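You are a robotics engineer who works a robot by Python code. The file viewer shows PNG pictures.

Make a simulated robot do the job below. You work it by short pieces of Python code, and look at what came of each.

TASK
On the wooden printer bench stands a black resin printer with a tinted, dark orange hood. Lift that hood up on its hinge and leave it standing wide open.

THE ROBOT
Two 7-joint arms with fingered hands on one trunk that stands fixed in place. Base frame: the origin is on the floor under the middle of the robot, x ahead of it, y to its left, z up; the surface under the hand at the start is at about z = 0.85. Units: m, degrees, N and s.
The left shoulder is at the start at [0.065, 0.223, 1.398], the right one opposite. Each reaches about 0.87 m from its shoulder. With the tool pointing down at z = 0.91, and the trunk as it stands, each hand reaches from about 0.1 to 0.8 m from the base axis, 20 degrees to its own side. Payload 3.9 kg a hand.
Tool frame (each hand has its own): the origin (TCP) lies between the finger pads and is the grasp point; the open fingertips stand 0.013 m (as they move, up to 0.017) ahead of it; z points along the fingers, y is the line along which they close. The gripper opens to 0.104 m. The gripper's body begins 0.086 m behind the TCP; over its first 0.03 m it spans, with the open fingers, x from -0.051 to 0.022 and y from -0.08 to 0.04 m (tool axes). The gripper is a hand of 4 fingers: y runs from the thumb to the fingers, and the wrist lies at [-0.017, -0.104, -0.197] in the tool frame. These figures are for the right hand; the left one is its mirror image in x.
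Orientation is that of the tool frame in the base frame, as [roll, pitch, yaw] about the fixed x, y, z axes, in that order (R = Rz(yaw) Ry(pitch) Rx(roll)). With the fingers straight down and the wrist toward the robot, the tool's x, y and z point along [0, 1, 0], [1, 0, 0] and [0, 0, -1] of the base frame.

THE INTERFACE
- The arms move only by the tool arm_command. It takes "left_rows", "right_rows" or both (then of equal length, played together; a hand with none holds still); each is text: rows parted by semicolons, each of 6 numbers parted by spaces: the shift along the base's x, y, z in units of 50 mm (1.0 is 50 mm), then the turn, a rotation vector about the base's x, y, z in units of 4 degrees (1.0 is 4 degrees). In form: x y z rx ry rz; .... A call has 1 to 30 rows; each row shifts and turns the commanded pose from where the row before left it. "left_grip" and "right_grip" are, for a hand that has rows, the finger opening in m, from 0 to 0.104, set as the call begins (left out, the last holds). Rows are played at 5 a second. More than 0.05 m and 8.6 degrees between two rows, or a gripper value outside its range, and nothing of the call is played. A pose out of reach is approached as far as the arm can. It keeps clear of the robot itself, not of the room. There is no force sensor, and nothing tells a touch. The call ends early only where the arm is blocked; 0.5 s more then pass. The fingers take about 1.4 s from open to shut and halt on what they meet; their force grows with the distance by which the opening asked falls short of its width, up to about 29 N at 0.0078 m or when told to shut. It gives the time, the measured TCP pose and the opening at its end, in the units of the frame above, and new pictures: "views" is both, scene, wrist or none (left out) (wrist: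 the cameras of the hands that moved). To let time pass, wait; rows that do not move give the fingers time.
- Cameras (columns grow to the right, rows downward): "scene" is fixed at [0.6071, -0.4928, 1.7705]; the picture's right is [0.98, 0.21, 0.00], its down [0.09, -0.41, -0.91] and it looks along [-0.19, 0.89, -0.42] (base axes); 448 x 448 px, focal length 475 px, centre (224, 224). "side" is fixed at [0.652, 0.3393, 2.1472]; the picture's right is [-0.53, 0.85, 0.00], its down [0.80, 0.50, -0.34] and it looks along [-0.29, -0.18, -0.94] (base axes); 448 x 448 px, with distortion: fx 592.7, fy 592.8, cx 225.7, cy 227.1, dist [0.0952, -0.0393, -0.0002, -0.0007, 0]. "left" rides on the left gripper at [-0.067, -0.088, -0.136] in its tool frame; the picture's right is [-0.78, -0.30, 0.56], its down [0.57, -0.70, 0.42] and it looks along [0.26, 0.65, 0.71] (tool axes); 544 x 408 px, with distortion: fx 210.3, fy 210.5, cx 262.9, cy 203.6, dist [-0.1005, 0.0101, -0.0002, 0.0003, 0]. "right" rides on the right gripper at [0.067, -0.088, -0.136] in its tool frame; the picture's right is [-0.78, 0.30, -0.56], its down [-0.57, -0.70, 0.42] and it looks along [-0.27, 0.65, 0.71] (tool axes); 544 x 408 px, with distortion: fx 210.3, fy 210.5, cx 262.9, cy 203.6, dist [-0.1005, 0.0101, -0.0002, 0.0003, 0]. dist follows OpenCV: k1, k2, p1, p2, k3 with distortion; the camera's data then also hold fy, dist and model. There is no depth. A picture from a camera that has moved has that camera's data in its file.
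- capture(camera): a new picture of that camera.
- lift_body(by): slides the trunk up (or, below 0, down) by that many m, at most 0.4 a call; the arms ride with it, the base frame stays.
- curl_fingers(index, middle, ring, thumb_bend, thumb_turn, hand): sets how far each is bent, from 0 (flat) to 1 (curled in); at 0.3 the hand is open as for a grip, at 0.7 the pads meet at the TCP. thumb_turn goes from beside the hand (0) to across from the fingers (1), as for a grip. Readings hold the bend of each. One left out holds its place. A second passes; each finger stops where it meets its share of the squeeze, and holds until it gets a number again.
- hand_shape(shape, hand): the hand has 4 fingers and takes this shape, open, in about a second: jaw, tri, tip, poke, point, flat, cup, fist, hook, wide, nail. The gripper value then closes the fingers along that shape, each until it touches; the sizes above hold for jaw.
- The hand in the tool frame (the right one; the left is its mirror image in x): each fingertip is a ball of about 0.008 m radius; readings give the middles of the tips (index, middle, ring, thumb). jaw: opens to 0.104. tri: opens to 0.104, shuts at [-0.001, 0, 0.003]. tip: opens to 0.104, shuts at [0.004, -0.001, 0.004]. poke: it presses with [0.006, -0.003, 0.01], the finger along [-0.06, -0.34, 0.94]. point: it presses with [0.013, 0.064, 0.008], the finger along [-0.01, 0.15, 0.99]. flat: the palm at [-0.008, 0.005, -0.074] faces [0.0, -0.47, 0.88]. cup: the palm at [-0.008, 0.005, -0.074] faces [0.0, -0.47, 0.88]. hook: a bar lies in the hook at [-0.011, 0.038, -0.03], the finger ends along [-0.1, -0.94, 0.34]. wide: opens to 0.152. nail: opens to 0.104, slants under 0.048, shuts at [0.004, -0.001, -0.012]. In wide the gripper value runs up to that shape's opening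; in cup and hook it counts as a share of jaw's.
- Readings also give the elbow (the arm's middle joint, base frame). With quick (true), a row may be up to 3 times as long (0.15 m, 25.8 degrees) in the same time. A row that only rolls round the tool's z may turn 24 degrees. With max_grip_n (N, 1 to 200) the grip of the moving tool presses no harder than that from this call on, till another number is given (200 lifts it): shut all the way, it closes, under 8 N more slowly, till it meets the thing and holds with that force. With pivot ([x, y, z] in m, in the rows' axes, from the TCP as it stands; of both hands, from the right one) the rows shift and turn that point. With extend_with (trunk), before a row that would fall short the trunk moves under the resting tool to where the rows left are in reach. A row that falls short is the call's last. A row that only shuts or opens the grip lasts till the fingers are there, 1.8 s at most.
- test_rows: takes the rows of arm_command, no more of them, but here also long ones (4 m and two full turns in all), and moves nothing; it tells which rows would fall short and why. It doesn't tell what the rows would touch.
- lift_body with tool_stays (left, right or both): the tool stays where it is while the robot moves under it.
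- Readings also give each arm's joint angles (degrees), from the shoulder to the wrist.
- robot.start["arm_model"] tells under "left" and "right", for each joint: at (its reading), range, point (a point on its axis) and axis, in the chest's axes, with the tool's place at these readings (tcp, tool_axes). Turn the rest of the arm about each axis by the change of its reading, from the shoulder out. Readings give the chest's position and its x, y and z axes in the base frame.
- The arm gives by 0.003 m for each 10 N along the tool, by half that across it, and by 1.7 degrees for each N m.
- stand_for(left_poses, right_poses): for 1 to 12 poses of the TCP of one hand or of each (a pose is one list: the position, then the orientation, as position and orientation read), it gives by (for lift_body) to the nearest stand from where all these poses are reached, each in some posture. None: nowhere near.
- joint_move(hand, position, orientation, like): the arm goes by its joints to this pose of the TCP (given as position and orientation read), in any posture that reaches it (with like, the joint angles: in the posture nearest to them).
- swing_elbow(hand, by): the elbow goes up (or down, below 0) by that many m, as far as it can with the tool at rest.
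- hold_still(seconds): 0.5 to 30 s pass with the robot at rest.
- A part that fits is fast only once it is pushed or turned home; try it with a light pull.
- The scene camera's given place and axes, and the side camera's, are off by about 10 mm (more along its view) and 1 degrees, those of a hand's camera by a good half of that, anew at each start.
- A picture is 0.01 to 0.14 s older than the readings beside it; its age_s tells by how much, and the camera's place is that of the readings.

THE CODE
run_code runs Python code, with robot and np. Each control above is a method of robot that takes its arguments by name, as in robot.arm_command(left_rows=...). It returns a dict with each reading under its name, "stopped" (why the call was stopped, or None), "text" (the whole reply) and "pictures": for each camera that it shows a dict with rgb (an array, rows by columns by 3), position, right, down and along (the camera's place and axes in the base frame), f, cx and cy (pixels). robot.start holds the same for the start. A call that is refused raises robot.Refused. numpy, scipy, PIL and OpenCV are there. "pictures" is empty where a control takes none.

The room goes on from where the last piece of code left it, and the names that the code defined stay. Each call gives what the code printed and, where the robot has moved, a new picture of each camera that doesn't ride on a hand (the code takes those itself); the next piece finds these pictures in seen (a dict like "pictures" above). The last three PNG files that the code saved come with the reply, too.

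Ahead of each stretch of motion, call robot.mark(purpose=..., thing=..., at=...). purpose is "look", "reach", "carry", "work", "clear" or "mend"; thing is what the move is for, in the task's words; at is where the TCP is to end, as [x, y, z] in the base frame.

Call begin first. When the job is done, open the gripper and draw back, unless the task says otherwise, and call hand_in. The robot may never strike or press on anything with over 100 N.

Request:
begin()

```text
The code runs in /workdir/runs/start0.
clock: 0.0
left_position: [0.3607, 0.3407, 1.6148]
left_orientation: [-180.0, 0.1, 90.1]
left_gripper_width: 0.1037
left_shape: jaw
left_bend: [0.3, 0.3, 0.3, 0.3, 0.98]
left_fingertips: [[-0.0116, 0.0584, 0.0034], [0.0113, 0.0595, 0.0038], [0.0346, 0.0605, 0.0002], [0.0005, -0.0599, 0.0014]]
left_joint angles: [-13.2, 111.8, 77.8, 105.6, 113.9, -108.7, 37.5]
left_elbow: [0.0817, 0.4816, 1.5275]
right_position: [0.5011, 0.05, 1.6242]
right_orientation: [179.9, -0.1, 89.9]
right_gripper_width: 0.104
right_shape: jaw
right_bend: [0.3, 0.3, 0.3, 0.3, 0.98]
right_fingertips: [[0.0118, 0.0588, 0.0028], [-0.0112, 0.0609, 0.0047], [-0.0354, 0.0587, 0.0], [-0.0002, -0.0599, 0.0001]]
right_joint angles: [123.8, 37.8, -55.7, 81.1, 87.6, -109.8, 70.5]
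right_elbow: [0.311, -0.2388, 1.6144]
trunk travel left (down, up): [-0.85, 0.09]
chest position: [0.002, 0.0005, 1.3971]
chest axes: [[1.0, -0.0002, -0.0002], [0.0002, 1.0, -0.0001], [0.0002, 0.0001, 1.0]]
at 0 s; pictures: scene, side
```

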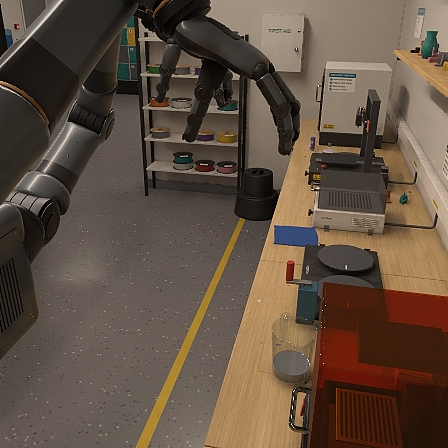

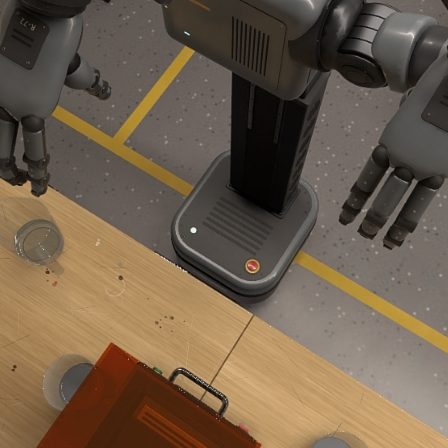

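```python
from PIL import Image
import cv2
print(robot.start.keys())
P={}
for c in ['scene','side','left','right']:
    r=robot.capture(camera=c)
    p=r['pictures'][c]
    P[c]=p
    print(c,{k:v for k,v in p.items() if k!='rgb'})
def save(p,name,s=2,crop=None):
    a=p['rgb']
    if crop: a=a[crop[1]:crop[3],crop[0]:crop[2]]
    Image.fromarray(a).resize((a.shape[1]*s,a.shape[0]*s),Image.BICUBIC).save(name)
save(P['scene'],'scene.png',2);save(P['side'],'side.png',2)
save(P['left'],'left.png');save(P['right'],'right.png')
print(robot.start['arm_model'])
```

```text
dict_keys(['stopped', 'text', 'clock', 'left_position', 'left_orientation', 'left_gripper_width', 'left_shape', 'left_bend', 'left_fingertips', 'left_joint angles', 'left_elbow', 'right_position', 'right_orientation', 'right_gripper_width', 'right_shape', 'right_bend', 'right_fingertips', 'right_joint angles', 'right_elbow', 'trunk travel left (down, up)', 'chest position', 'chest axes', 'pictures', 'arm_model'])
scene {'position': array([ 0.6071, -0.4928,  1.7705]), 'right': array([0.9778, 0.2094, 0.    ]), 'down': array([ 0.088 , -0.411 , -0.9074]), 'along': array([-0.19  ,  0.8872, -0.4204]), 'f': 474.6, 'cx': 224.0, 'cy': 224.0, 'age_s': 0.068}
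side {'position': array([0.652 , 0.3393, 2.1472]), 'right': array([-0.5307,  0.8476,  0.    ]), 'down': array([ 0.7962,  0.4985, -0.3428]), 'along': array([-0.2905, -0.1819, -0.9394]), 'f': 592.7, 'cx': 225.7, 'cy': 227.1, 'fy': 592.8, 'dist': array([ 0.0952, -0.0393, -0.0002, -0.0007,  0.    ]), 'model': 'radial', 'age_s': 0.069}
left {'position': array([0.2731, 0.2729, 1.7509]), 'right': array([-0.2966, -0.7749, -0.5581]), 'down': array([-0.7002,  0.5738, -0.4248]), 'along': array([ 0.6494,  0.2648, -0.7129]), 'f': 210.3, 'cx': 262.9, 'cy': 203.6, 'fy': 210.5, 'dist': array([-0.1005,  0.0101, -0.0002,  0.0003,  0.    ]), 'model': 'radial', 'age_s': 0.03}
right {'position': array([0.4134, 0.1177, 1.7598]), 'right': array([ 0.295 , -0.7767,  0.5564]), 'down': array([-0.7028, -0.5709, -0.4244]), 'along': array([ 0.6473, -0.2658, -0.7143]), 'f': 210.3, 'cx': 262.9, 'cy': 203.6, 'fy': 210.5, 'dist': array([-0.1005,  0.0101, -0.0002,  0.0003,  0.    ]), 'model': 'radial', 'age_s': 0.045}
{'left': {'at': [-13.15, 111.75, 77.84, 105.57, 113.89, -108.73, 37.52], 'range': [[-66.0, 170.0], [-23.0, 147.0], [-147.0, 147.0], [2.0, 144.0], [-164.0, 164.0], [-115.0, 115.0], [-172.0, 172.0]], 'point': [[0.0698, 0.1533, 0.0001], [0.0651, 0.2227, 0.0006], [0.0667, 0.3033, 0.0326], [0.0831, 0.4813, 0.1322], [0.1313, 0.4422, 0.2267], [0.2554, 0.3572, 0.4134], [0.2885, 0.3572, 0.3695]], 'axis': [[0.0, -0.9553, -0.2957], [0.9738, 0.0673, -0.2172], [-0.0181, -0.9294, -0.3688], [0.9042, 0.1422, -0.4027], [-0.4062, 0.5776, -0.7081], [-0.4867, -0.7926, -0.3673], [-0.6019, -0.0004, 0.7985]], 'slides': [False, False, False, False, False, False, False], 'tcp': [0.3599, 0.3405, 0.2169], 'tool_axes': [[0.0005, 1.0, 0.0008], [1.0, -0.0005, 0.0002], [0.0002, 0.0008, -1.0]]}, 'right': {'at': [123.81, 37.75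, -55.73, 81.14, 87.56, -109.79, 70.47], 'range': [[-66.0, 170.0], [-23.0, 147.0], [-147.0, 147.0], [2.0, 144.0], [-164.0, 164.0], [-115.0, 115.0], [-172.0, 172.0]], 'point': [[0.0698, -0.1537, 0.0001], [0.0869, -0.2138, 0.0306], [0.1543, -0.2296, 0.0828], [0.3096, -0.2388, 0.2157], [0.3381, -0.1517, 0.282], [0.3957, 0.0329, 0.4237], [0.4288, 0.033, 0.3797]], 'axis': [[0.0, -0.9554, 0.2954], [0.5566, -0.2454, -0.7937], [0.7778, -0.1817, 0.6016], [-0.6243, -0.3334, 0.7065], [0.0485, 0.8861, 0.461], [0.7524, -0.336, 0.5666], [0.6017, 0.0004, -0.7987]], 'slides': [False, False, False, False, False, False, False], 'tcp': [0.5001, 0.0499, 0.2271], 'tool_axes': [[0.0011, 1.0, 0.0014], [1.0, -0.0011, -0.0001], [-0.0001, 0.0014, -1.0]]}}
at 0 s; pictures: side.png, left.png, right.png
```

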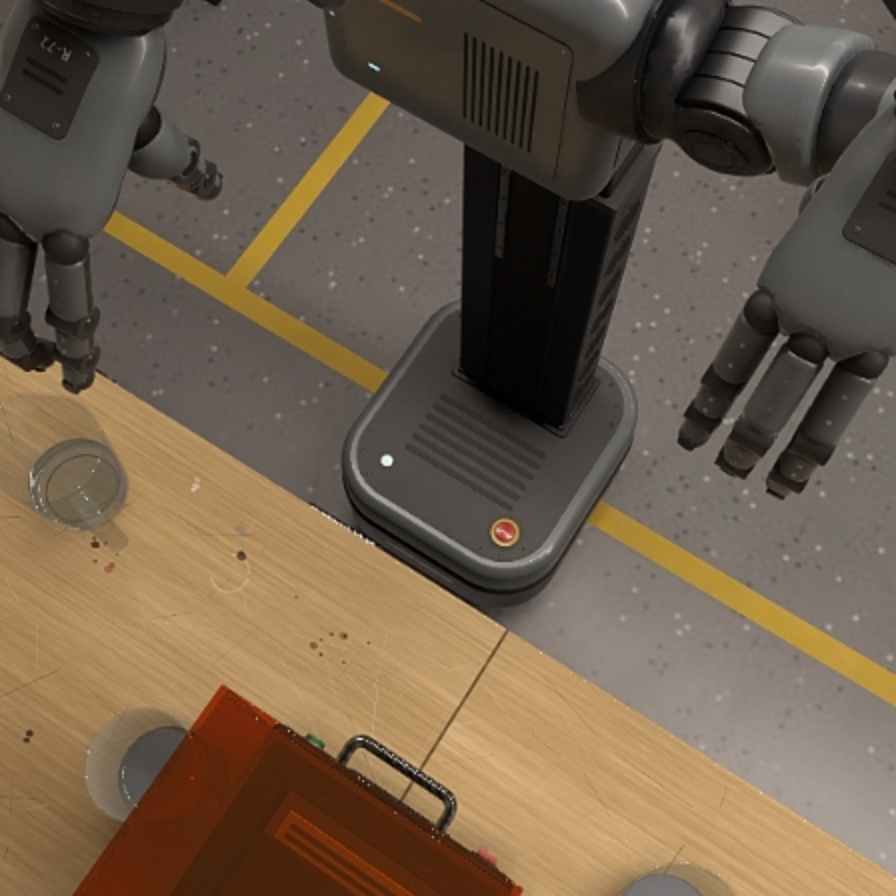

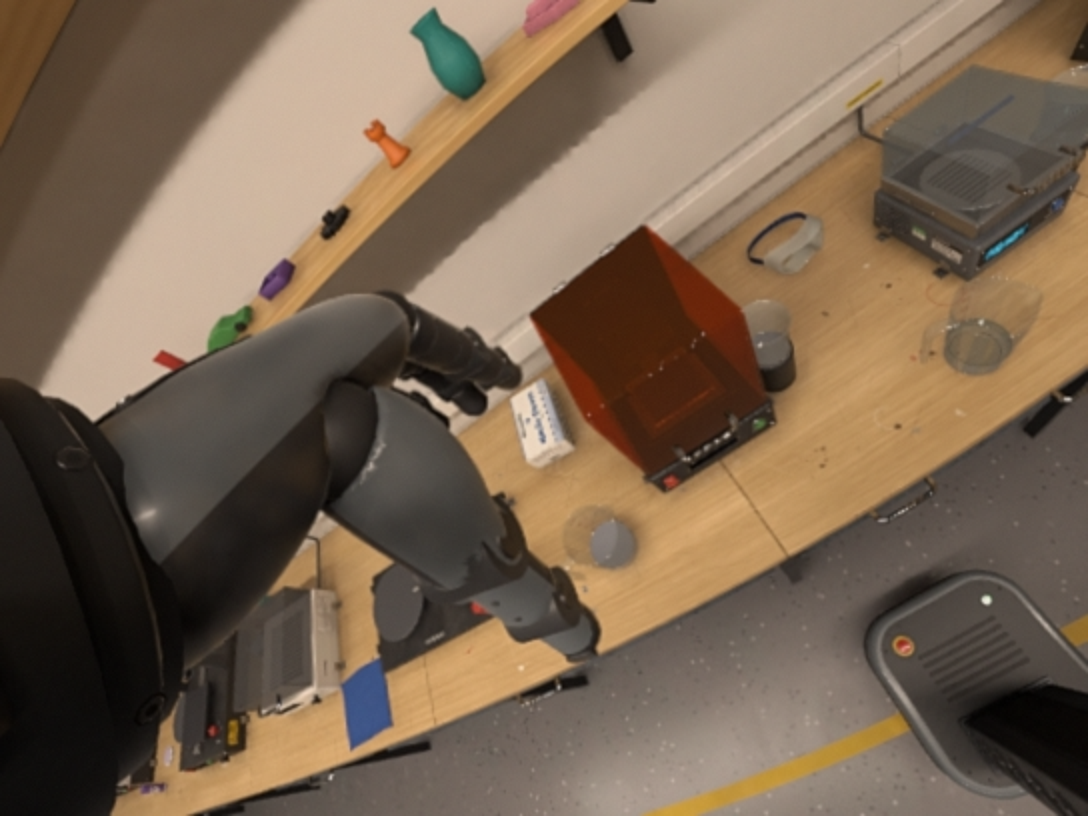

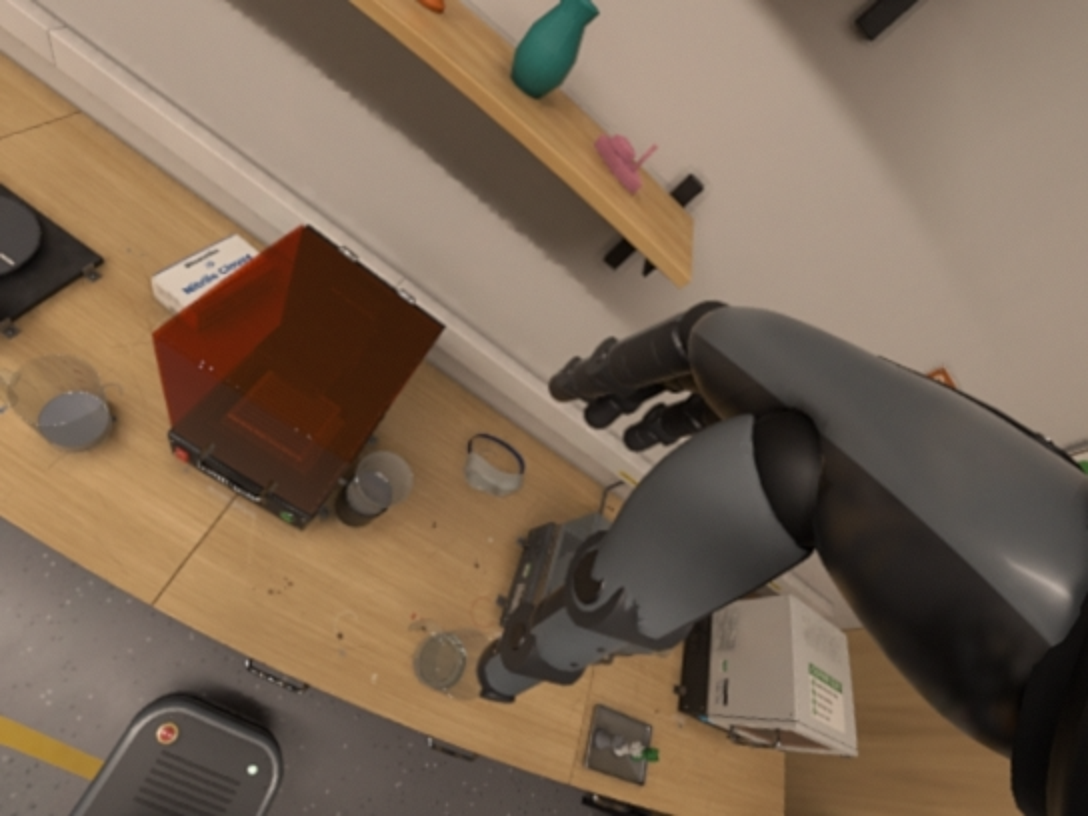

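```python
save(P['scene'],'a.png',5,(268,268,448,448))
save(P['left'],'b.png',6,(250,100,410,260))
save(P['right'],'c.png',6,(65,105,235,275))
```

```text
at 0 s; pictures: a.png, b.png, c.png
```

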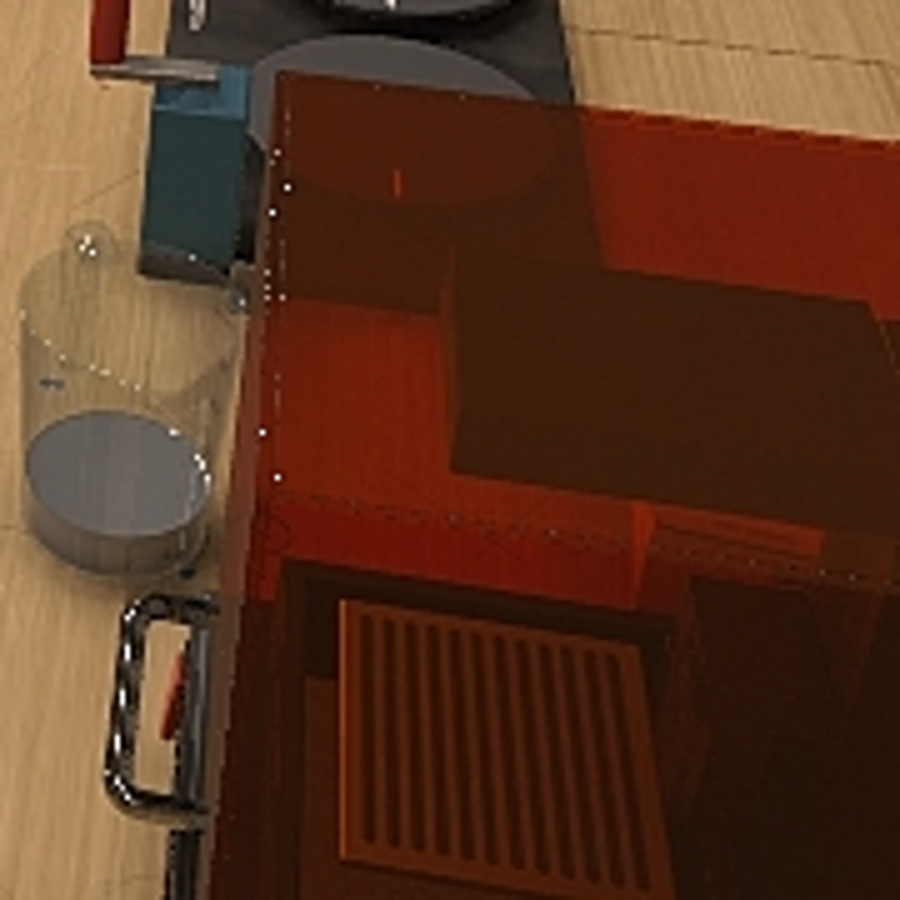

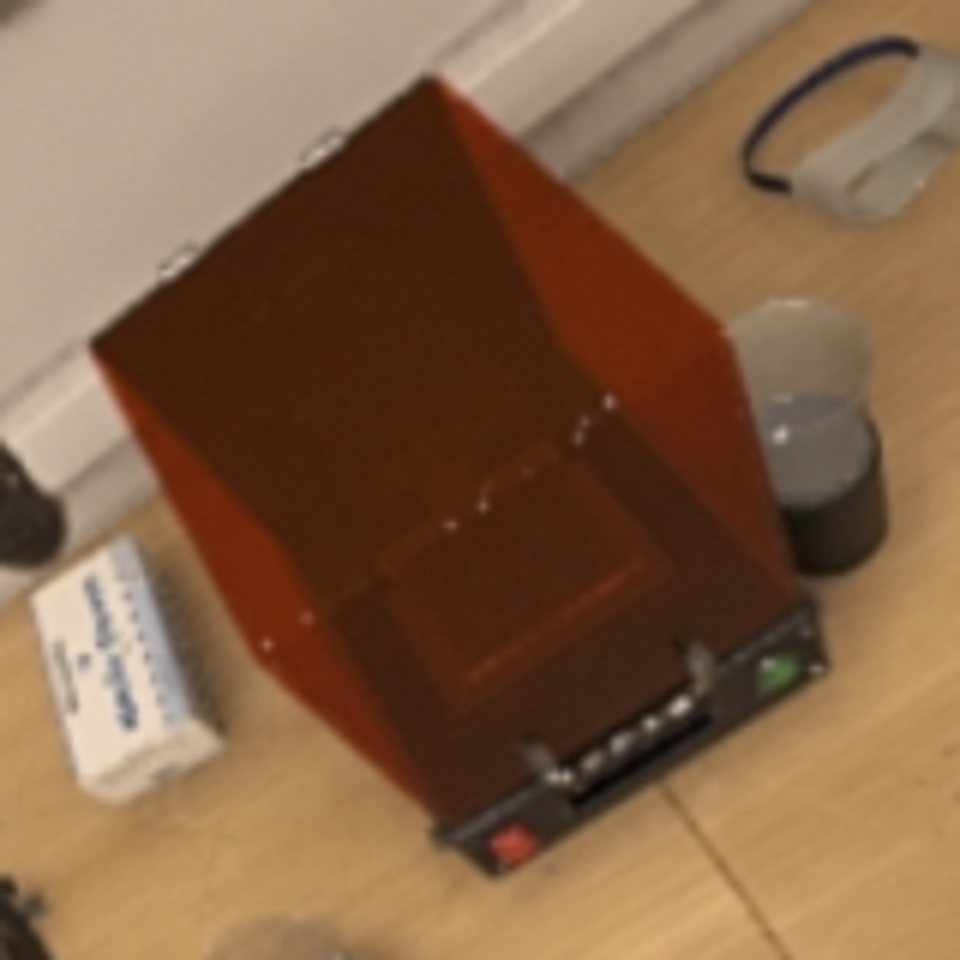

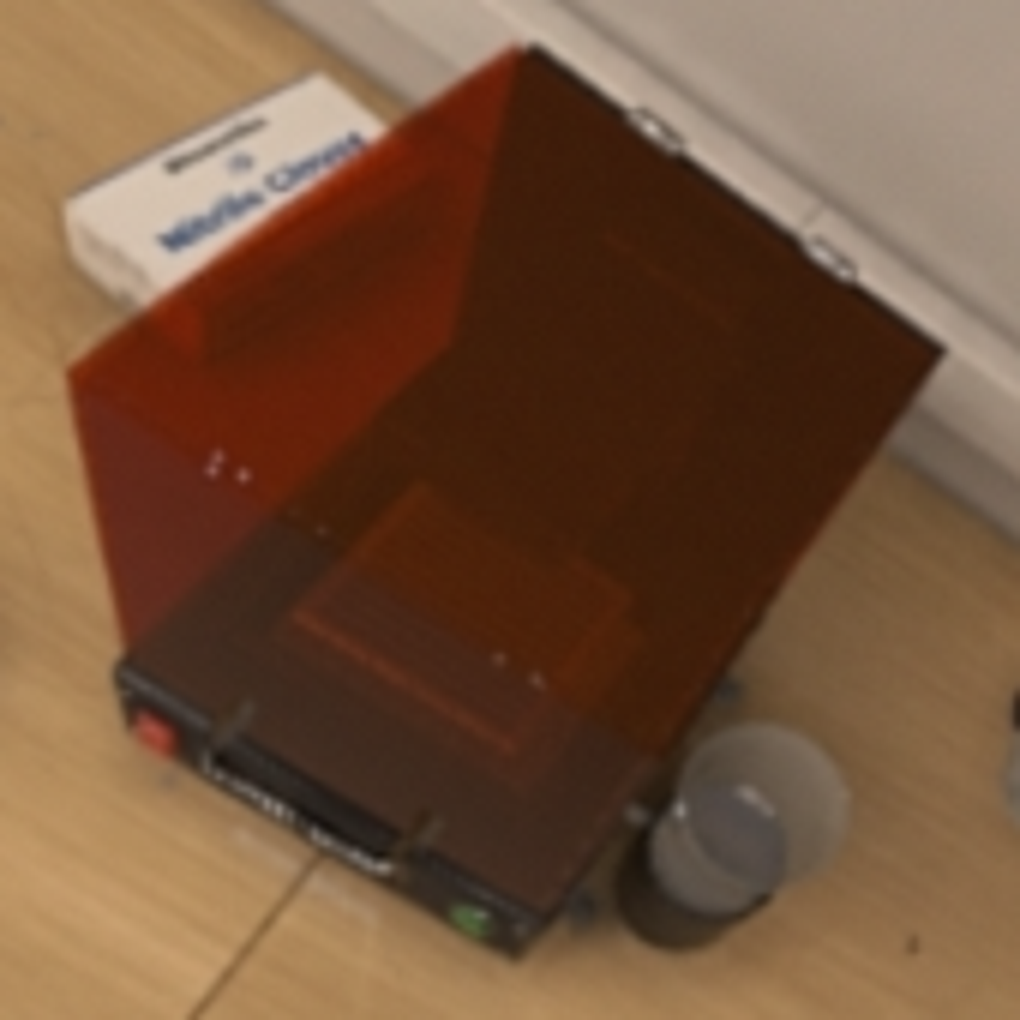

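```python
save(P['side'],'a.png',5,(80,318,280,448))
save(P['scene'],'b.png',2)
```

```text
at 0 s; pictures: a.png, b.png
```

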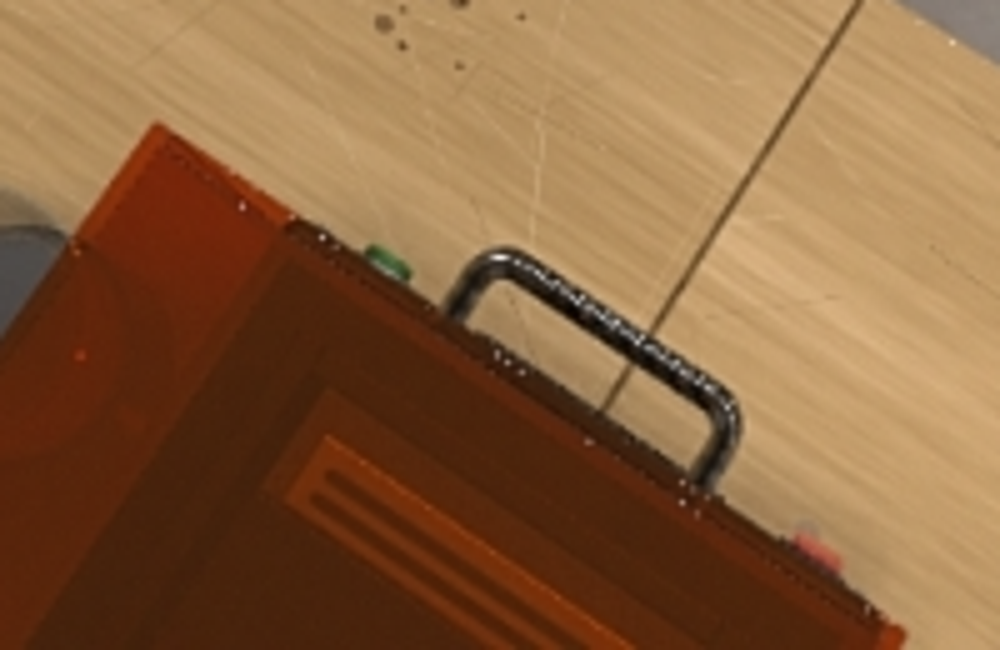

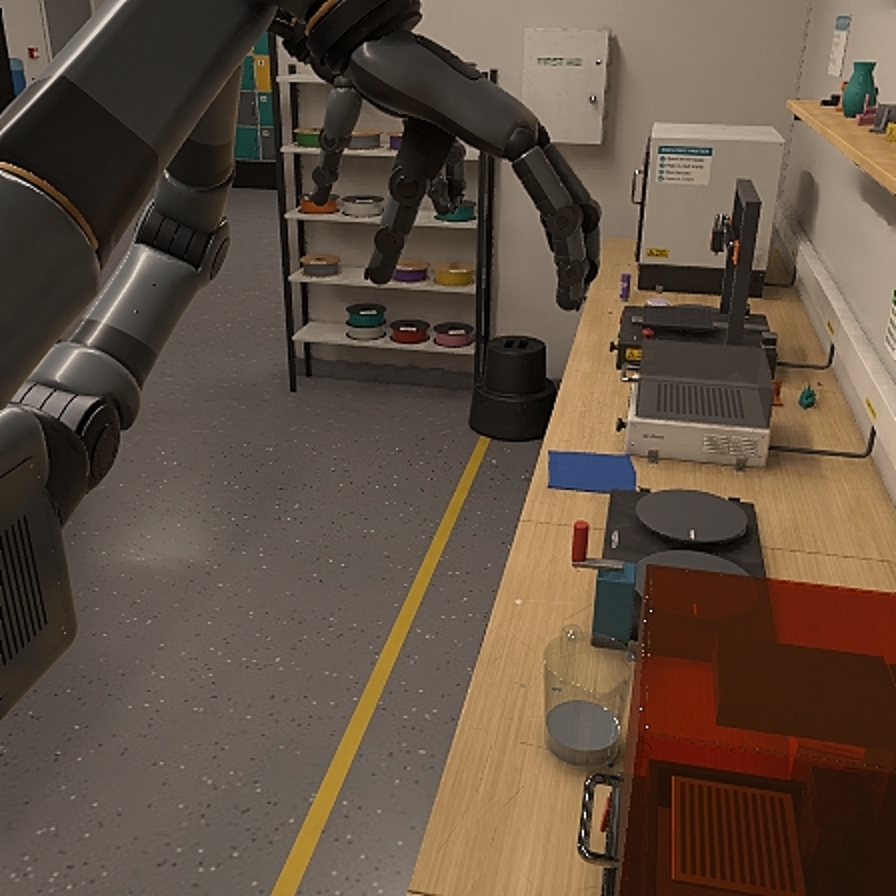

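```python
from scipy.spatial.transform import Rotation as Rot
from scipy.optimize import least_squares
def Kd(p):
    return np.array([[p['f'],0,p['cx']],[0,p.get('fy',p['f']),p['cy']],[0,0,1.]]), np.array(p.get('dist',np.zeros(5)),float)
def Rc(p): return np.array([p['right'],p['down'],p['along']])
def ray(p,uv):
    K,d=Kd(p)
    x=cv2.undistortPointsIter(np.array([[uv]],float),K,d,None,None,(3,100,1e-9))[0,0]
    v=Rc(p).T@np.array([x[0],x[1],1]);return v/np.linalg.norm(v)
def proj(p,X):
    K,d=Kd(p);X=np.atleast_2d(np.array(X,float))
    c=(X-p['position'])@Rc(p).T
    return cv2.projectPoints(c,np.zeros(3),np.zeros(3),K,d)[0][:,0]
def tri(obs):
    A=np.zeros((3,3));b=np.zeros(3)
    for p,uv in obs:
        v=ray(p,uv);M=np.eye(3)-np.outer(v,v);A+=M;b+=M@p['position']
    X=np.linalg.solve(A,b)
    return X,[np.round(proj(p,X)[0]-uv,1).tolist() for p,uv in obs]
def onz(p,uv,z):
    v=ray(p,uv);return p['position']+v*(z-p['position'][2])/v[2]
cr={'scene':(268,268,5),'side':(80,318,5),'left':(250,100,6),'right':(65,105,6)}
def px(c,u,v):
    x,y,s=cr[c];return np.array([x+u/s-.5,y+v/s-.5])
pts={
'TFL':dict(scene=(276,70),side=(905,632),left=(258,660),right=(68,372)),
'TFR':dict(side=(157,122),left=(728,330)),
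'TRL':dict(left=(90,345),right=(525,45)),
'TRR':dict(left=(432,73),right=(945,350)),
'HL':dict(left=(178,265),right=(655,130)),
'HR':dict(left=(322,152),right=(828,258)),
'hL':dict(side=(728,412),scene=(135,608),left=(560,778),right=(208,770)),
'hR':dict(side=(498,260),scene=(118,795),left=(692,700),right=(388,868)),
'red':dict(side=(818,550),scene=(172,700),left=(512,845),right=(152,733)),
'green':dict(side=(388,262),left=(775,670),right=(470,918)),
'BFL':dict(left=(440,828),right=(122,662)),
'BFR':dict(left=(805,592),right=(545,920)),
'mL':dict(left=(530,745),right=(245,712)),
'mR':dict(left=(690,645),right=(435,820)),
}
for k,o in pts.items():
    X,e=tri([(P[c],px(c,*uv)) for c,uv in o.items()]);print(k,X.round(3),e)
# bench seam at the front edge
print(tri([(P['side'],np.array([507,630])/2-.5),(P['left'],np.array([790,556])/2-.5),(P['right'],np.array([153,604])/2-.5),(P['scene'],np.array([410,892])/2-.5)]))
# shelf
print('vase',tri([(P['left'],np.array([466,88])/2-.5),(P['right'],np.array([534,85])/2-.5),(P['scene'],np.array([857,113])/2-.5)]))
print('vasetop',tri([(P['left'],np.array([424,20])/2-.5),(P['right'],np.array([582,3])/2-.5),(P['scene'],np.array([863,62])/2-.5)]))
```

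```text
TFL [0.629 0.378 1.252] [[-0.6, -2.4], [-2.8, 3.1], [1.6, 2.0], [1.0, -0.4]]
TFR [0.621 0.123 1.273] [[0.0, 0.1], [0.0, 0.0]]
TRL [0.896 0.374 1.266] [[0.5, 0.2], [0.0, -0.7]]
TRR [0.908 0.117 1.257] [[0.3, 0.1], [0.0, -0.4]]
HL [0.906 0.302 1.263] [[0.7, 0.3], [0.0, -0.9]]
HR [0.907 0.194 1.262] [[0.5, 0.2], [0.0, -0.6]]
hL [0.593 0.296 1.027] [[-2.3, 2.0], [0.1, -2.0], [2.5, 1.9], [0.3, -1.7]]
hR [0.594 0.2   1.021] [[-0.7, 4.5], [0.5, -2.1], [4.3, -0.1], [-1.7, -0.9]]
red [0.614 0.351 0.929] [[-1.9, 3.6], [1.1, -3.5], [2.4, 2.1], [1.1, 0.1]]
green [0.609 0.154 0.971] [[-1.0, 0.3], [1.7, 0.1], [-1.1, -1.4]]
BFL [0.62  0.373 1.01 ] [[2.1, 0.5], [-0.4, -2.5]]
BFR [0.62  0.118 1.011] [[1.9, 0.3], [-0.4, -1.9]]
mL [0.622 0.3   1.041] [[1.3, 0.4], [-0.2, -1.6]]
mR [0.629 0.192 1.025] [[0.6, 0.2], [-0.1, -0.7]]
(array([0.40362837, 0.24674644, 0.86682545]), [[-2.8, 2.3], [1.6, 1.6], [-0.4, -0.4], [0.0, -1.5]])
vase (array([0.73208386, 0.20676202, 1.67465313]), [[6.2, -27.4], [-21.3, -26.7], [-3.9, 26.8]])
vasetop (array([0.73593996, 0.20471782, 1.72323649]), [[9.3, -21.1], [-21.3, -23.3], [3.2, 13.9]])
at 0 s; pictures: none, as the robot has not moved
```

```python
def h(u,v): return np.array([u,v])/2-.5
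obs={k:{c:px(c,*uv) for c,uv in o.items()} for k,o in pts.items() if k not in('red','green','mL','mR')}
obs['seam']=dict(side=h(507,630),left=h(790,556),right=h(153,604),scene=h(410,892))
obs['estop']=dict(side=h(505,531),left=h(903,646),right=h(167,733))
obs['led']=dict(side=h(387,460),left=h(987,600),right=h(252,770))
obs['spot']=dict(side=h(241,555),left=h(897,427),right=h(340,636))
obs['vase']=dict(left=h(466,88),right=h(534,85))
obs['jugL']=dict(left=h(613,543),right=h(75,420),scene=px('scene',117,472))
obs['red']={c:px(c,*uv) for c,uv in pts['red'].items() if c in('left','right')}
obs['green']={c:px(c,*uv) for c,uv in pts['green'].items() if c in('left','right')}
def toolR(o): return Rot.from_euler('xyz',o,degrees=True).as_matrix()
S=robot.start
def tips(r,hand): return np.array(r[hand+'_position'])+np.array(r[hand+'_fingertips'])@toolR(r[hand+'_orientation']).T
for c in P:
    for hd in('left','right'):
        print(c,hd,((proj(P[c],tips(S,hd))+.5)*2).round(0).tolist())
def adj(p,x):
    q=dict(p);R=Rot.from_rotvec(x[3:]).as_matrix()
    q['position']=p['position']+x[:3]
    for k in('right','down','along'): q[k]=R@p[k]
    return q
cams=list(P);names=list(obs)
X0=np.array([tri([(P[c],uv) for c,uv in obs[k].items()])[0] for k in names])
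def res(x):
    Q={c:adj(P[c],x[6*i:6*i+6]) for i,c in enumerate(cams)}
    X=dict(zip(names,x[24:].reshape(-1,3)));r=[]
    for i,c in enumerate(cams):
        s=1 if c in('scene','side') else .6
        r+=list(x[6*i:6*i+3]/(.007*s))+list(x[6*i+3:6*i+6]/(np.radians(.7)*s))
    for k in names:
        for c,uv in obs[k].items(): r+=list((proj(Q[c],X[k])[0]-uv)/.6)
    for a,b in[('TFL','TFR'),('TRL','TRR'),('HL','HR'),('hL','hR'),('BFL','BFR'),('TFL','TRL')]: r.append((X[a][2]-X[b][2])/.002)
    r.append((X['seam'][2]-X['spot'][2])/.002);r.append((X['seam'][2]-.85)/.01)
    return np.array(r)
s=least_squares(res,np.r_[np.zeros(24),X0.ravel()],loss='soft_l1')
Q={c:adj(P[c],s.x[6*i:6*i+6]) for i,c in enumerate(cams)}
for i,c in enumerate(cams): print(c,s.x[6*i:6*i+3].round(4),np.degrees(s.x[6*i+3:6*i+6]).round(2))
for k,X in zip(names,s.x[24:].reshape(-1,3)): print(k,X.round(3),[np.round(proj(Q[c],X)[0]-uv,1).tolist() for c,uv in obs[k].items()])
print('pink',tri([(Q['left'],h(528,30)),(Q['right'],h(601,146))]))
print('bracket',tri([(Q['left'],h(624,56)),(Q['right'],h(610,263))]))
```

```text
scene left [[436.0, 209.0], [442.0, 205.0], [449.0, 197.0], [312.0, 199.0]]
scene right [[567.0, 286.0], [566.0, 300.0], [558.0, 303.0], [369.0, 276.0]]
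side left [[691.0, 441.0], [733.0, 467.0], [778.0, 491.0], [826.0, 265.0]]
side right [[61.0, 389.0], [21.0, 371.0], [-20.0, 338.0], [189.0, 193.0]]
left left [[509.0, 387.0], [475.0, 412.0], [437.0, 433.0], [574.0, 645.0]]
left right [[768.0, -20.0], [795.0, -38.0], [827.0, -69.0], [971.0, -32.0]]
right left [[-6791.0, -1441.0], [-17956.0, -4904.0], [-69419.0, -22437.0], [478238.0, -22387.0]]
right right [[547.0, 383.0], [579.0, 409.0], [618.0, 434.0], [482.0, 643.0]]
scene [-0.0003 -0.0033  0.0023] [ 0.19 -0.44  0.21]
side [ 0.0023 -0.0031  0.001 ] [ 0.19 -0.33  0.6 ]
left [-0.0036  0.0004  0.0001] [-0.2   0.33  0.08]
right [ 0.0024  0.0019 -0.0034] [ 0.08 -0.07 -0.33]
TFL [0.631 0.379 1.25 ] [[-0.3, -0.1], [-0.1, 0.1], [-0.2, 0.2], [0.1, 0.1]]
TFR [0.63  0.116 1.251] [[-0.2, -0.1], [-0.3, 0.3]]
TRL [0.91  0.378 1.25 ] [[-0.3, -0.2], [-0.1, 0.3]]
TRR [0.912 0.116 1.25 ] [[-0.4, -0.4], [-0.2, 0.4]]
HL [0.918 0.304 1.249] [[-0.1, -0.1], [-0.0, 0.1]]
HR [0.917 0.194 1.249] [[-0.3, -0.1], [0.0, 0.3]]
hL [0.596 0.298 1.023] [[0.3, -0.3], [0.2, 0.3], [0.2, 0.2], [0.1, -1.3]]
hR [0.597 0.198 1.022] [[0.2, -0.0], [0.1, -0.1], [2.7, -2.7], [-0.4, -0.2]]
BFL [0.625 0.376 0.989] [[1.1, -0.1], [-0.2, -0.6]]
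BFR [0.626 0.115 0.989] [[0.4, 0.3], [0.1, -0.4]]
seam [0.406 0.248 0.862] [[-0.0, 0.1], [-1.2, -0.5], [-0.0, 0.4], [-0.3, 0.0]]
estop [0.163 0.122 0.303] [[-0.0, 0.1], [0.1, -0.1], [-0.1, 0.1]]
led [ 0.16  -0.111  0.286] [[-0.0, -0.1], [-0.2, 0.1], [0.2, 0.0]]
spot [ 0.495 -0.046  0.863] [[-0.1, 0.3], [0.5, 0.1], [-0.2, -0.0]]
vase [1.096 0.22  1.561] [[0.4, 0.2], [0.1, -0.3]]
jugL [0.576 0.527 0.902] [[-0.0, 0.9], [0.5, 0.2], [0.2, -0.2]]
red [0.613 0.352 0.939] [[-0.1, -0.0], [0.0, 0.1]]
green [0.617 0.151 0.939] [[0.1, 0.0], [-0.0, -0.1]]
pink (array([1.05616909, 0.09573355, 1.57227282]), [[0.1, 0.1], [0.1, -0.2]])
bracket (array([ 1.14547494, -0.05405857,  1.40939   ]), [[0.0, 0.0], [0.0, -0.0]])
at 0 s; pictures: none, as the robot has not moved
```

```python
for z in(1.53,1.555):
    print(z,[onz(Q['right'],h(*uv),z).round(3) for uv in[(683,287),(690,278),(692,220),(352,0),(520,138)]],[onz(Q['left'],h(*uv),z).round(3) for uv in[(628,0),(300,305),(450,155)]], [onz(Q['scene'],h(*uv),z).round(3) for uv in[(787,102),(895,180)]])
save(P['right'],'a.png',4,(170,0,380,170))
save(P['left'],'b.png',4,(130,0,340,170))
H=np.array([0.917,0.248,1.25]);B=np.array([0.596,0.248,1.022])
def Ry(a): return Rot.from_euler('y',a,degrees=True).as_matrix()
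R90=toolR([180,0,90])
def Rp(p): return Ry(p-90)@R90   # p: pitch of the fingers below horizontal
def ori(R): return Rot.from_matrix(R).as_euler('xyz',degrees=True).tolist()
def bar(a): return H+Ry(a)@(B-H)
for a in range(0,131,10): print(a,bar(a).round(3),(H+Ry(a)@np.array([-0.287,0,0])).round(3))
AM=S['arm_model']['left']
def fk(q,chest):
    T=np.eye(4);pts_=[]
    for i in range(7):
        R=Rot.from_rotvec(np.array(AM['axis'][i])/np.linalg.norm(AM['axis'][i])*np.radians(q[i]-AM['at'][i])).as_matrix()
        p=np.array(AM['point'][i]);M=np.eye(4);M[:3,:3]=R;M[:3,3]=p-R@p
        pts_.append(T[:3,:3]@p+T[:3,3]+chest);T=T@M
    return T[:3,:3]@np.array(AM['tcp'])+T[:3,3]+chest,T[:3,:3]@np.array(AM['tool_axes']).T,np.array(pts_)
print(fk(AM['at'],np.array(S['chest position'])))
for p0,p1 in[(15,75),(15,90),(10,60),(15,110)]:
    poses=[list(bar(a))+ori(Rp(p0+(p1-p0)*a/110)) for a in np.linspace(0,110,8)]
    print(p0,p1,robot.stand_for(left_poses=poses)['text'])
```

```text
1.53 [array([ 0.994, -0.119,  1.53 ]), array([ 1.04 , -0.133,  1.53 ]), array([ 1.269, -0.133,  1.53 ]), array([0.993, 0.445, 1.53 ]), array([0.992, 0.184, 1.53 ])] [array([ 0.993, -0.036,  1.53 ]), array([1.   , 0.681, 1.53 ]), array([0.998, 0.307, 1.53 ])] [array([0.961, 2.718, 1.53 ]), array([0.979, 1.202, 1.53 ])]
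1.555 [array([ 0.93 , -0.093,  1.555]), array([ 0.971, -0.105,  1.555]), array([ 1.175, -0.105,  1.555]), array([0.929, 0.409, 1.555]), array([0.929, 0.177, 1.555])] [array([ 9.110e-01, -1.000e-03,  1.555e+00]), array([0.917, 0.635, 1.555]), array([0.915, 0.303, 1.555])] [array([0.925, 2.387, 1.555]), array([0.941, 1.027, 1.555])]
0 [0.596 0.248 1.022] [0.63  0.248 1.25 ]
10 [0.561 0.248 1.081] [0.634 0.248 1.3  ]
20 [0.537 0.248 1.146] [0.647 0.248 1.348]
30 [0.525 0.248 1.213] [0.668 0.248 1.394]
40 [0.525 0.248 1.282] [0.697 0.248 1.434]
50 [0.536 0.248 1.349] [0.733 0.248 1.47 ]
60 [0.559 0.248 1.414] [0.774 0.248 1.499]
70 [0.593 0.248 1.474] [0.819 0.248 1.52 ]
80 [0.637 0.248 1.527] [0.867 0.248 1.533]
90 [0.689 0.248 1.571] [0.917 0.248 1.537]
100 [0.748 0.248 1.606] [0.967 0.248 1.533]
110 [0.813 0.248 1.63 ] [1.015 0.248 1.52 ]
120 [0.88  0.248 1.642] [1.06  0.248 1.499]
130 [0.949 0.248 1.642] [1.101 0.248 1.47 ]
(array([0.3619, 0.341 , 1.614 ]), array([[ 5.e-04,  1.e+00,  2.e-04],
       [ 1.e+00, -5.e-04,  8.e-04],
       [ 8.e-04,  2.e-04, -1.e+00]]), array([[0.0718, 0.1538, 1.3972],
       [0.0671, 0.2232, 1.3977],
       [0.0687, 0.3038, 1.4297],
       [0.0851, 0.4818, 1.5293],
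       [0.1333, 0.4427, 1.6238],
       [0.2574, 0.3577, 1.8105],
       [0.2905, 0.3577, 1.7666]]))
15 75 by: None
15 90 by: None
10 60 by: None
15 110 by: None
at 0 s; pictures: scene, side, a.png, b.png
```

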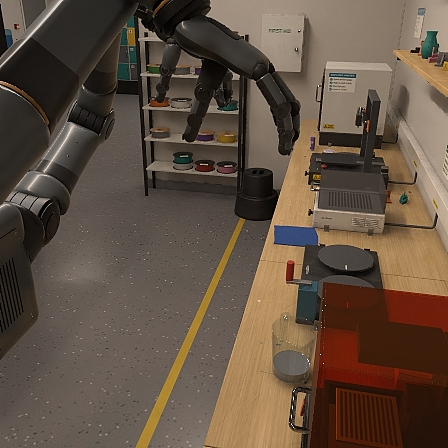

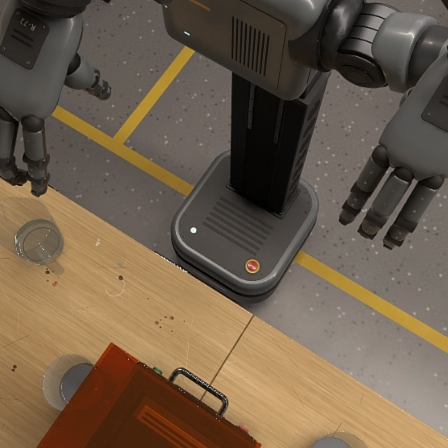

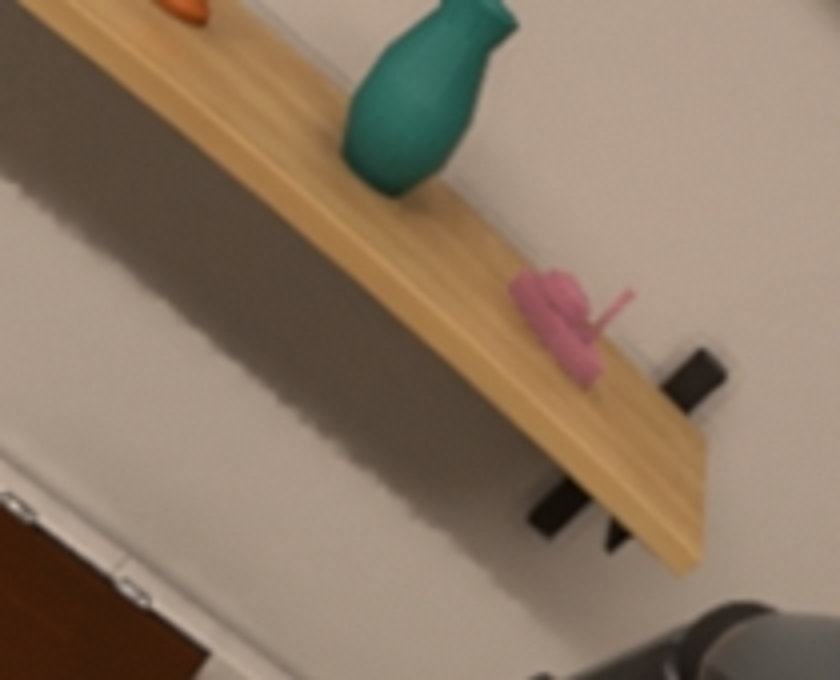

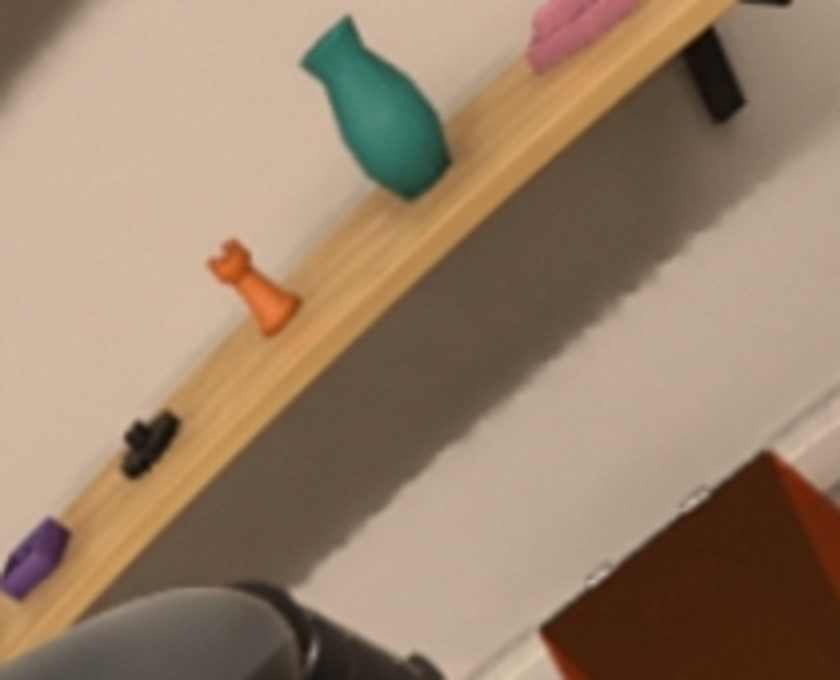

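```python
rng_=np.array(AM['range'])
def ik(p,R,chest,q0,w=0.0003):
    def f(q):
        pp,RR,_=fk(q,chest)
        return np.r_[(pp-p),0.2*Rot.from_matrix(RR@R.T).as_rotvec(),w*np.radians(q-q0)]
    s=least_squares(f,np.clip(q0,rng_[:,0]+3,rng_[:,1]-3),bounds=(rng_[:,0]+2,rng_[:,1]-2),x_scale=50,max_nfev=60)
    return s.x,np.linalg.norm(s.fun[:3]),np.degrees(np.linalg.norm(s.fun[3:6])/.2)
for a,pit in[(0,0),(0,15),(0,30),(50,30),(90,30),(90,45),(90,60),(90,75),(90,90),(100,30),(100,45),(100,60),(100,75),(100,90)]:
    print(a,pit,robot.stand_for(left_poses=[list(bar(a))+ori(Rp(pit))])['text'])
for p0,p1 in[(15,45),(15,60),(15,70),(25,60),(0,45)]:
    poses=[list(bar(a))+ori(Rp(p0+(p1-p0)*a/100)) for a in np.linspace(0,100,6)]
    print(p0,p1,robot.stand_for(left_poses=poses)['text'])
```

```text
0 0 by: -0.1
0 15 by: -0.1
0 30 by: 0.0
50 30 by: 0.0
90 30 by: 0.0
90 45 by: 0.0
90 60 by: 0.0
90 75 by: 0.0
90 90 by: None
100 30 by: 0.0
100 45 by: 0.0
100 60 by: 0.0
100 75 by: None
100 90 by: None
15 45 by: 0.0
15 60 by: 0.0
15 70 by: None
25 60 by: 0.0
0 45 by: -0.1
at 0 s; pictures: scene, side
```

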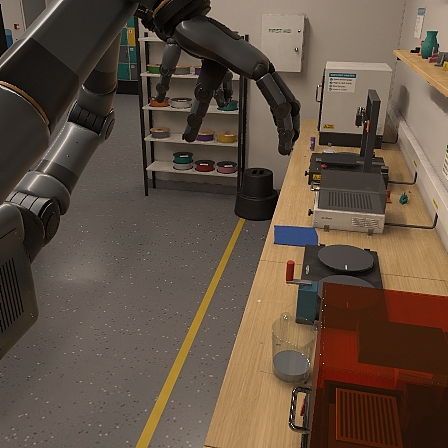

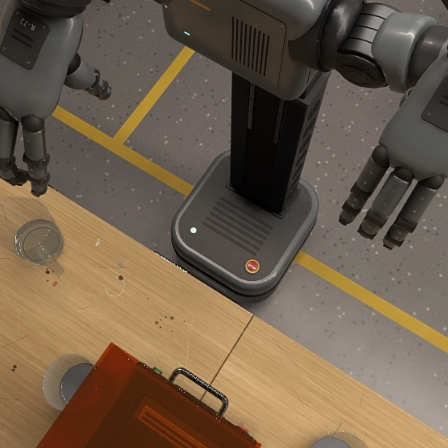

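```python
def rows_from(poses,p0,R0):
    out=[]
    for p,R in poses:
        d=(np.array(p)-p0)/.05;w=np.degrees(Rot.from_matrix(R@R0.T).as_rotvec())/4
        out.append(' '.join('%.4f'%v for v in np.r_[d,w]));p0=np.array(p);R0=R
    return '; '.join(out)
def cur(r): return np.array(r['left_position']),toolR(r['left_orientation'])
def ease(n):
    v=np.minimum(np.minimum(np.arange(1,n+1),np.arange(n,0,-1)),3.);return np.cumsum(v)/v.sum()
def slerp(R0,R1,t): return Rot.from_rotvec(Rot.from_matrix(R1@R0.T).as_rotvec()*t).as_matrix()@R0
p0,R0=cur(S)
YG=0.239
def grasp(a,pit,depth=0.005):
    b=bar(a).copy();b[1]=YG;R=Rp(pit);return b+R[:,2]*depth,R
def approach(pit,back=0.065,n=18):
    pre,R1=grasp(0,pit,-back)
    c=pre-R1[:,2]*0.12+np.array([0,0.0,0.03])
    ts=np.linspace(0,1,400)
    C=np.array([(1-t)**2*p0+2*t*(1-t)*c+t*t*pre for t in ts]);L=np.r_[0,np.cumsum(np.linalg.norm(np.diff(C,axis=0),axis=1))]
    return [(np.array([np.interp(e*L[-1],L,C[:,i]) for i in range(3)]),slerp(R0,R1,min(1,e/0.97))) for e in ease(n)]
for pit0,pit1 in[(10,60),(15,60),(20,60)]:
    A=approach(pit0)
    path=A[1::2]+[grasp(0,pit0)]+[grasp(a,pit0+(pit1-pit0)*min(1,a/80)) for a in np.linspace(0,100,16)[1:]]
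    t=robot.test_rows(left_rows=rows_from(path,p0,R0));print(pit0,pit1,t['text'])
A=approach(15)
q=np.array(AM['at'])
for p,R in A+[grasp(0,15)]+[grasp(a,15+45*min(1,a/80)) for a in np.linspace(0,100,11)[1:]]:
    q,e,er=ik(p,R,np.array(S['chest position']),q);J=fk(q,np.array(S['chest position']))[2]
    print(p.round(3),q.round(0),round(e,4),round(er,1),J[3].round(2),J[5].round(2))
```

```text
10 60 left hand would fall short: row 3, 4, 5, 6, 7, 8, 9, 10, 11, 12, 13, 14, 15, 16, 17, 18, 19, 25 (row 3: joint 4 at its end (1 is at the shoulder); short by 0.068 m and 9.0 degrees; another posture of the arm reaches the last pose; with extend_with the robot looks for a place from which the rows are in reach)
left fingertips at the last pose, as now bent (base frame): [[0.803, 0.227, 1.627], [0.804, 0.25, 1.627], [0.802, 0.274, 1.631], [0.699, 0.239, 1.57]]
15 60 left hand would fall short: row 3, 4, 5, 6, 7, 8, 9, 10, 11, 12, 13, 14, 15, 16, 17, 18, 19, 25 (row 3: joint 4 at its end (1 is at the shoulder); short by 0.062 m and 8.0 degrees; another posture of the arm reaches the last pose; with extend_with the robot looks for a place from which the rows are in reach)
left fingertips at the last pose, as now bent (base frame): [[0.803, 0.227, 1.627], [0.804, 0.25, 1.627], [0.802, 0.274, 1.631], [0.699, 0.239, 1.57]]
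20 60 left hand would fall short: row 3, 4, 5, 6, 7, 8, 9, 10, 11, 12, 13, 14, 15, 16, 17, 18, 19, 25 (row 3: joint 4 at its end (1 is at the shoulder); short by 0.057 m and 7.0 degrees; another posture of the arm reaches the last pose; with extend_with the robot looks for a place from which the rows are in reach)
left fingertips at the last pose, as now bent (base frame): [[0.802, 0.227, 1.627], [0.804, 0.25, 1.627], [0.802, 0.274, 1.631], [0.698, 0.239, 1.57]]
[0.362 0.338 1.602] [ -13.  109.   78.  110.  113. -107.   39.] 0.0 0.0 [0.08 0.49 1.52] [0.25 0.36 1.8 ]
[0.365 0.333 1.577] [ -14.  104.   78.  118.  110. -104.   41.] 0.0 0.0 [0.08 0.5  1.49] [0.24 0.35 1.76]
[0.37  0.326 1.539] [-14.  95.  77. 129. 105. -98.  44.] 0.0 0.0 [0.07 0.51 1.45] [0.23 0.34 1.72]
[0.375 0.318 1.501] [-16.  87.  75. 140.  98. -93.  45.] 0.0 0.0 [0.05 0.51 1.41] [0.22 0.34 1.67]
[0.38  0.311 1.463] [-47.  86.  94. 142.  99. -77.  43.] 0.0158 5.1 [-0.    0.5   1.44] [0.24 0.34 1.64]
[0.386 0.304 1.425] [-56.  85.  94. 142.  98. -68.  40.] 0.0347 11.3 [-0.01  0.5   1.45] [0.26 0.35 1.61]
[0.392 0.297 1.388] [-64.  84.  92. 142.  96. -57.  36.] 0.0512 16.8 [-0.03  0.5   1.45] [0.28 0.37 1.58]
[0.399 0.289 1.35 ] [-64.  82.  80. 142.  91. -45.  31.] 0.0656 21.0 [-0.03  0.5   1.45] [0.3  0.39 1.52]
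[0.407 0.282 1.312] [-64.  58.  53. 142. -87.  14. 170.] 0.0229 11.8 [-0.12  0.45  1.37] [0.21 0.37 1.39]
[0.416 0.276 1.275] [ -46.   41.   34.  142. -109.   20.  170.] 0.0246 9.2 [-0.11  0.41  1.25] [0.22 0.35 1.33]
[0.425 0.269 1.238] [ -41.    2.   16.  142. -111.   26.  130.] 0.0124 4.1 [-0.1   0.23  1.16] [0.21 0.3  1.27]
[0.436 0.262 1.201] [ -44.    8.    7.  138. -108.   12.  124.] 0.0 0.0 [-0.12  0.25  1.17] [0.22 0.28 1.24]
[0.448 0.256 1.165] [ -41.   31.   -1.  129. -116.  -13.  143.] 0.0 0.0 [-0.11  0.36  1.2 ] [0.23 0.27 1.18]
[0.463 0.25  1.129] [ -36.   36.   -7.  120. -123.  -26.  151.] 0.0 0.0 [-0.08  0.38  1.2 ] [0.24 0.27 1.13]
[0.481 0.245 1.095] [ -29.   36.  -13.  109. -130.  -35.  157.] 0.0 0.0 [-0.05  0.38  1.18] [0.26 0.26 1.07]
[0.503 0.241 1.063] [ -21.   33.  -17.   97. -136.  -44.  162.] 0.0 0.0 [-0.01  0.37  1.16] [0.28 0.26 1.02]
[0.522 0.239 1.046] [ -16.   31.  -19.   89. -139.  -48.  165.] 0.0 0.0 [0.02 0.36 1.15] [0.31 0.26 1.  ]
[0.533 0.239 1.039] [ -13.   31.  -19.   86. -139.  -49.  166.] 0.0 0.0 [0.03 0.36 1.15] [0.32 0.26 0.99]
[0.601 0.239 1.021] [  -1.   27.  -20.   71. -141.  -49.  170.] 0.0 0.0 [0.1  0.35 1.13] [0.38 0.26 0.97]
[0.566 0.239 1.079] [ -12.   33.  -17.   94. -129.  -35.  158.] 0.0 0.0 [0.04 0.37 1.15] [0.35 0.26 1.05]
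[0.542 0.239 1.143] [ -19.   37.  -14.  111. -106.  -26.  135.] 0.0 0.0 [0.01 0.39 1.17] [0.32 0.26 1.14]
[0.529 0.239 1.21 ] [-18.  50. -18. 126. -66. -33. 103.] 0.0 0.0 [0.02 0.44 1.21] [0.31 0.26 1.23]
[0.529 0.239 1.279] [-12.  66. -17. 139. -36. -46.  89.] 0.0 0.0 [0.06 0.48 1.27] [0.31 0.26 1.32]
[0.54  0.239 1.346] [-22. 106.   8. 142. -11. -50. 113.] 0.0 0.0 [0.09 0.5  1.47] [0.32 0.26 1.4 ]
[0.562 0.239 1.41 ] [-14. 110.  17. 139.  20. -48.  96.] 0.0 0.0 [0.1  0.49 1.5 ] [0.35 0.26 1.49]
[0.596 0.239 1.47 ] [-10. 123.  24. 128.  47. -41.  87.] 0.0 0.0 [0.11 0.46 1.56] [0.4  0.26 1.57]
[0.639 0.239 1.522] [-15. 139.  32. 111.  76. -35.  71.] 0.0 0.0 [0.13 0.41 1.61] [0.45 0.26 1.64]
[0.691 0.239 1.567] [-33. 145.  51.  91.  86. -39.  56.] 0.0 0.0 [0.18 0.38 1.61] [0.5  0.26 1.68]
[0.751 0.239 1.601] [-61. 145.  87.  79.  73. -44.  49.] 0.0223 5.5 [0.23 0.39 1.56] [0.53 0.27 1.69]
at 0 s; pictures: scene, side
```

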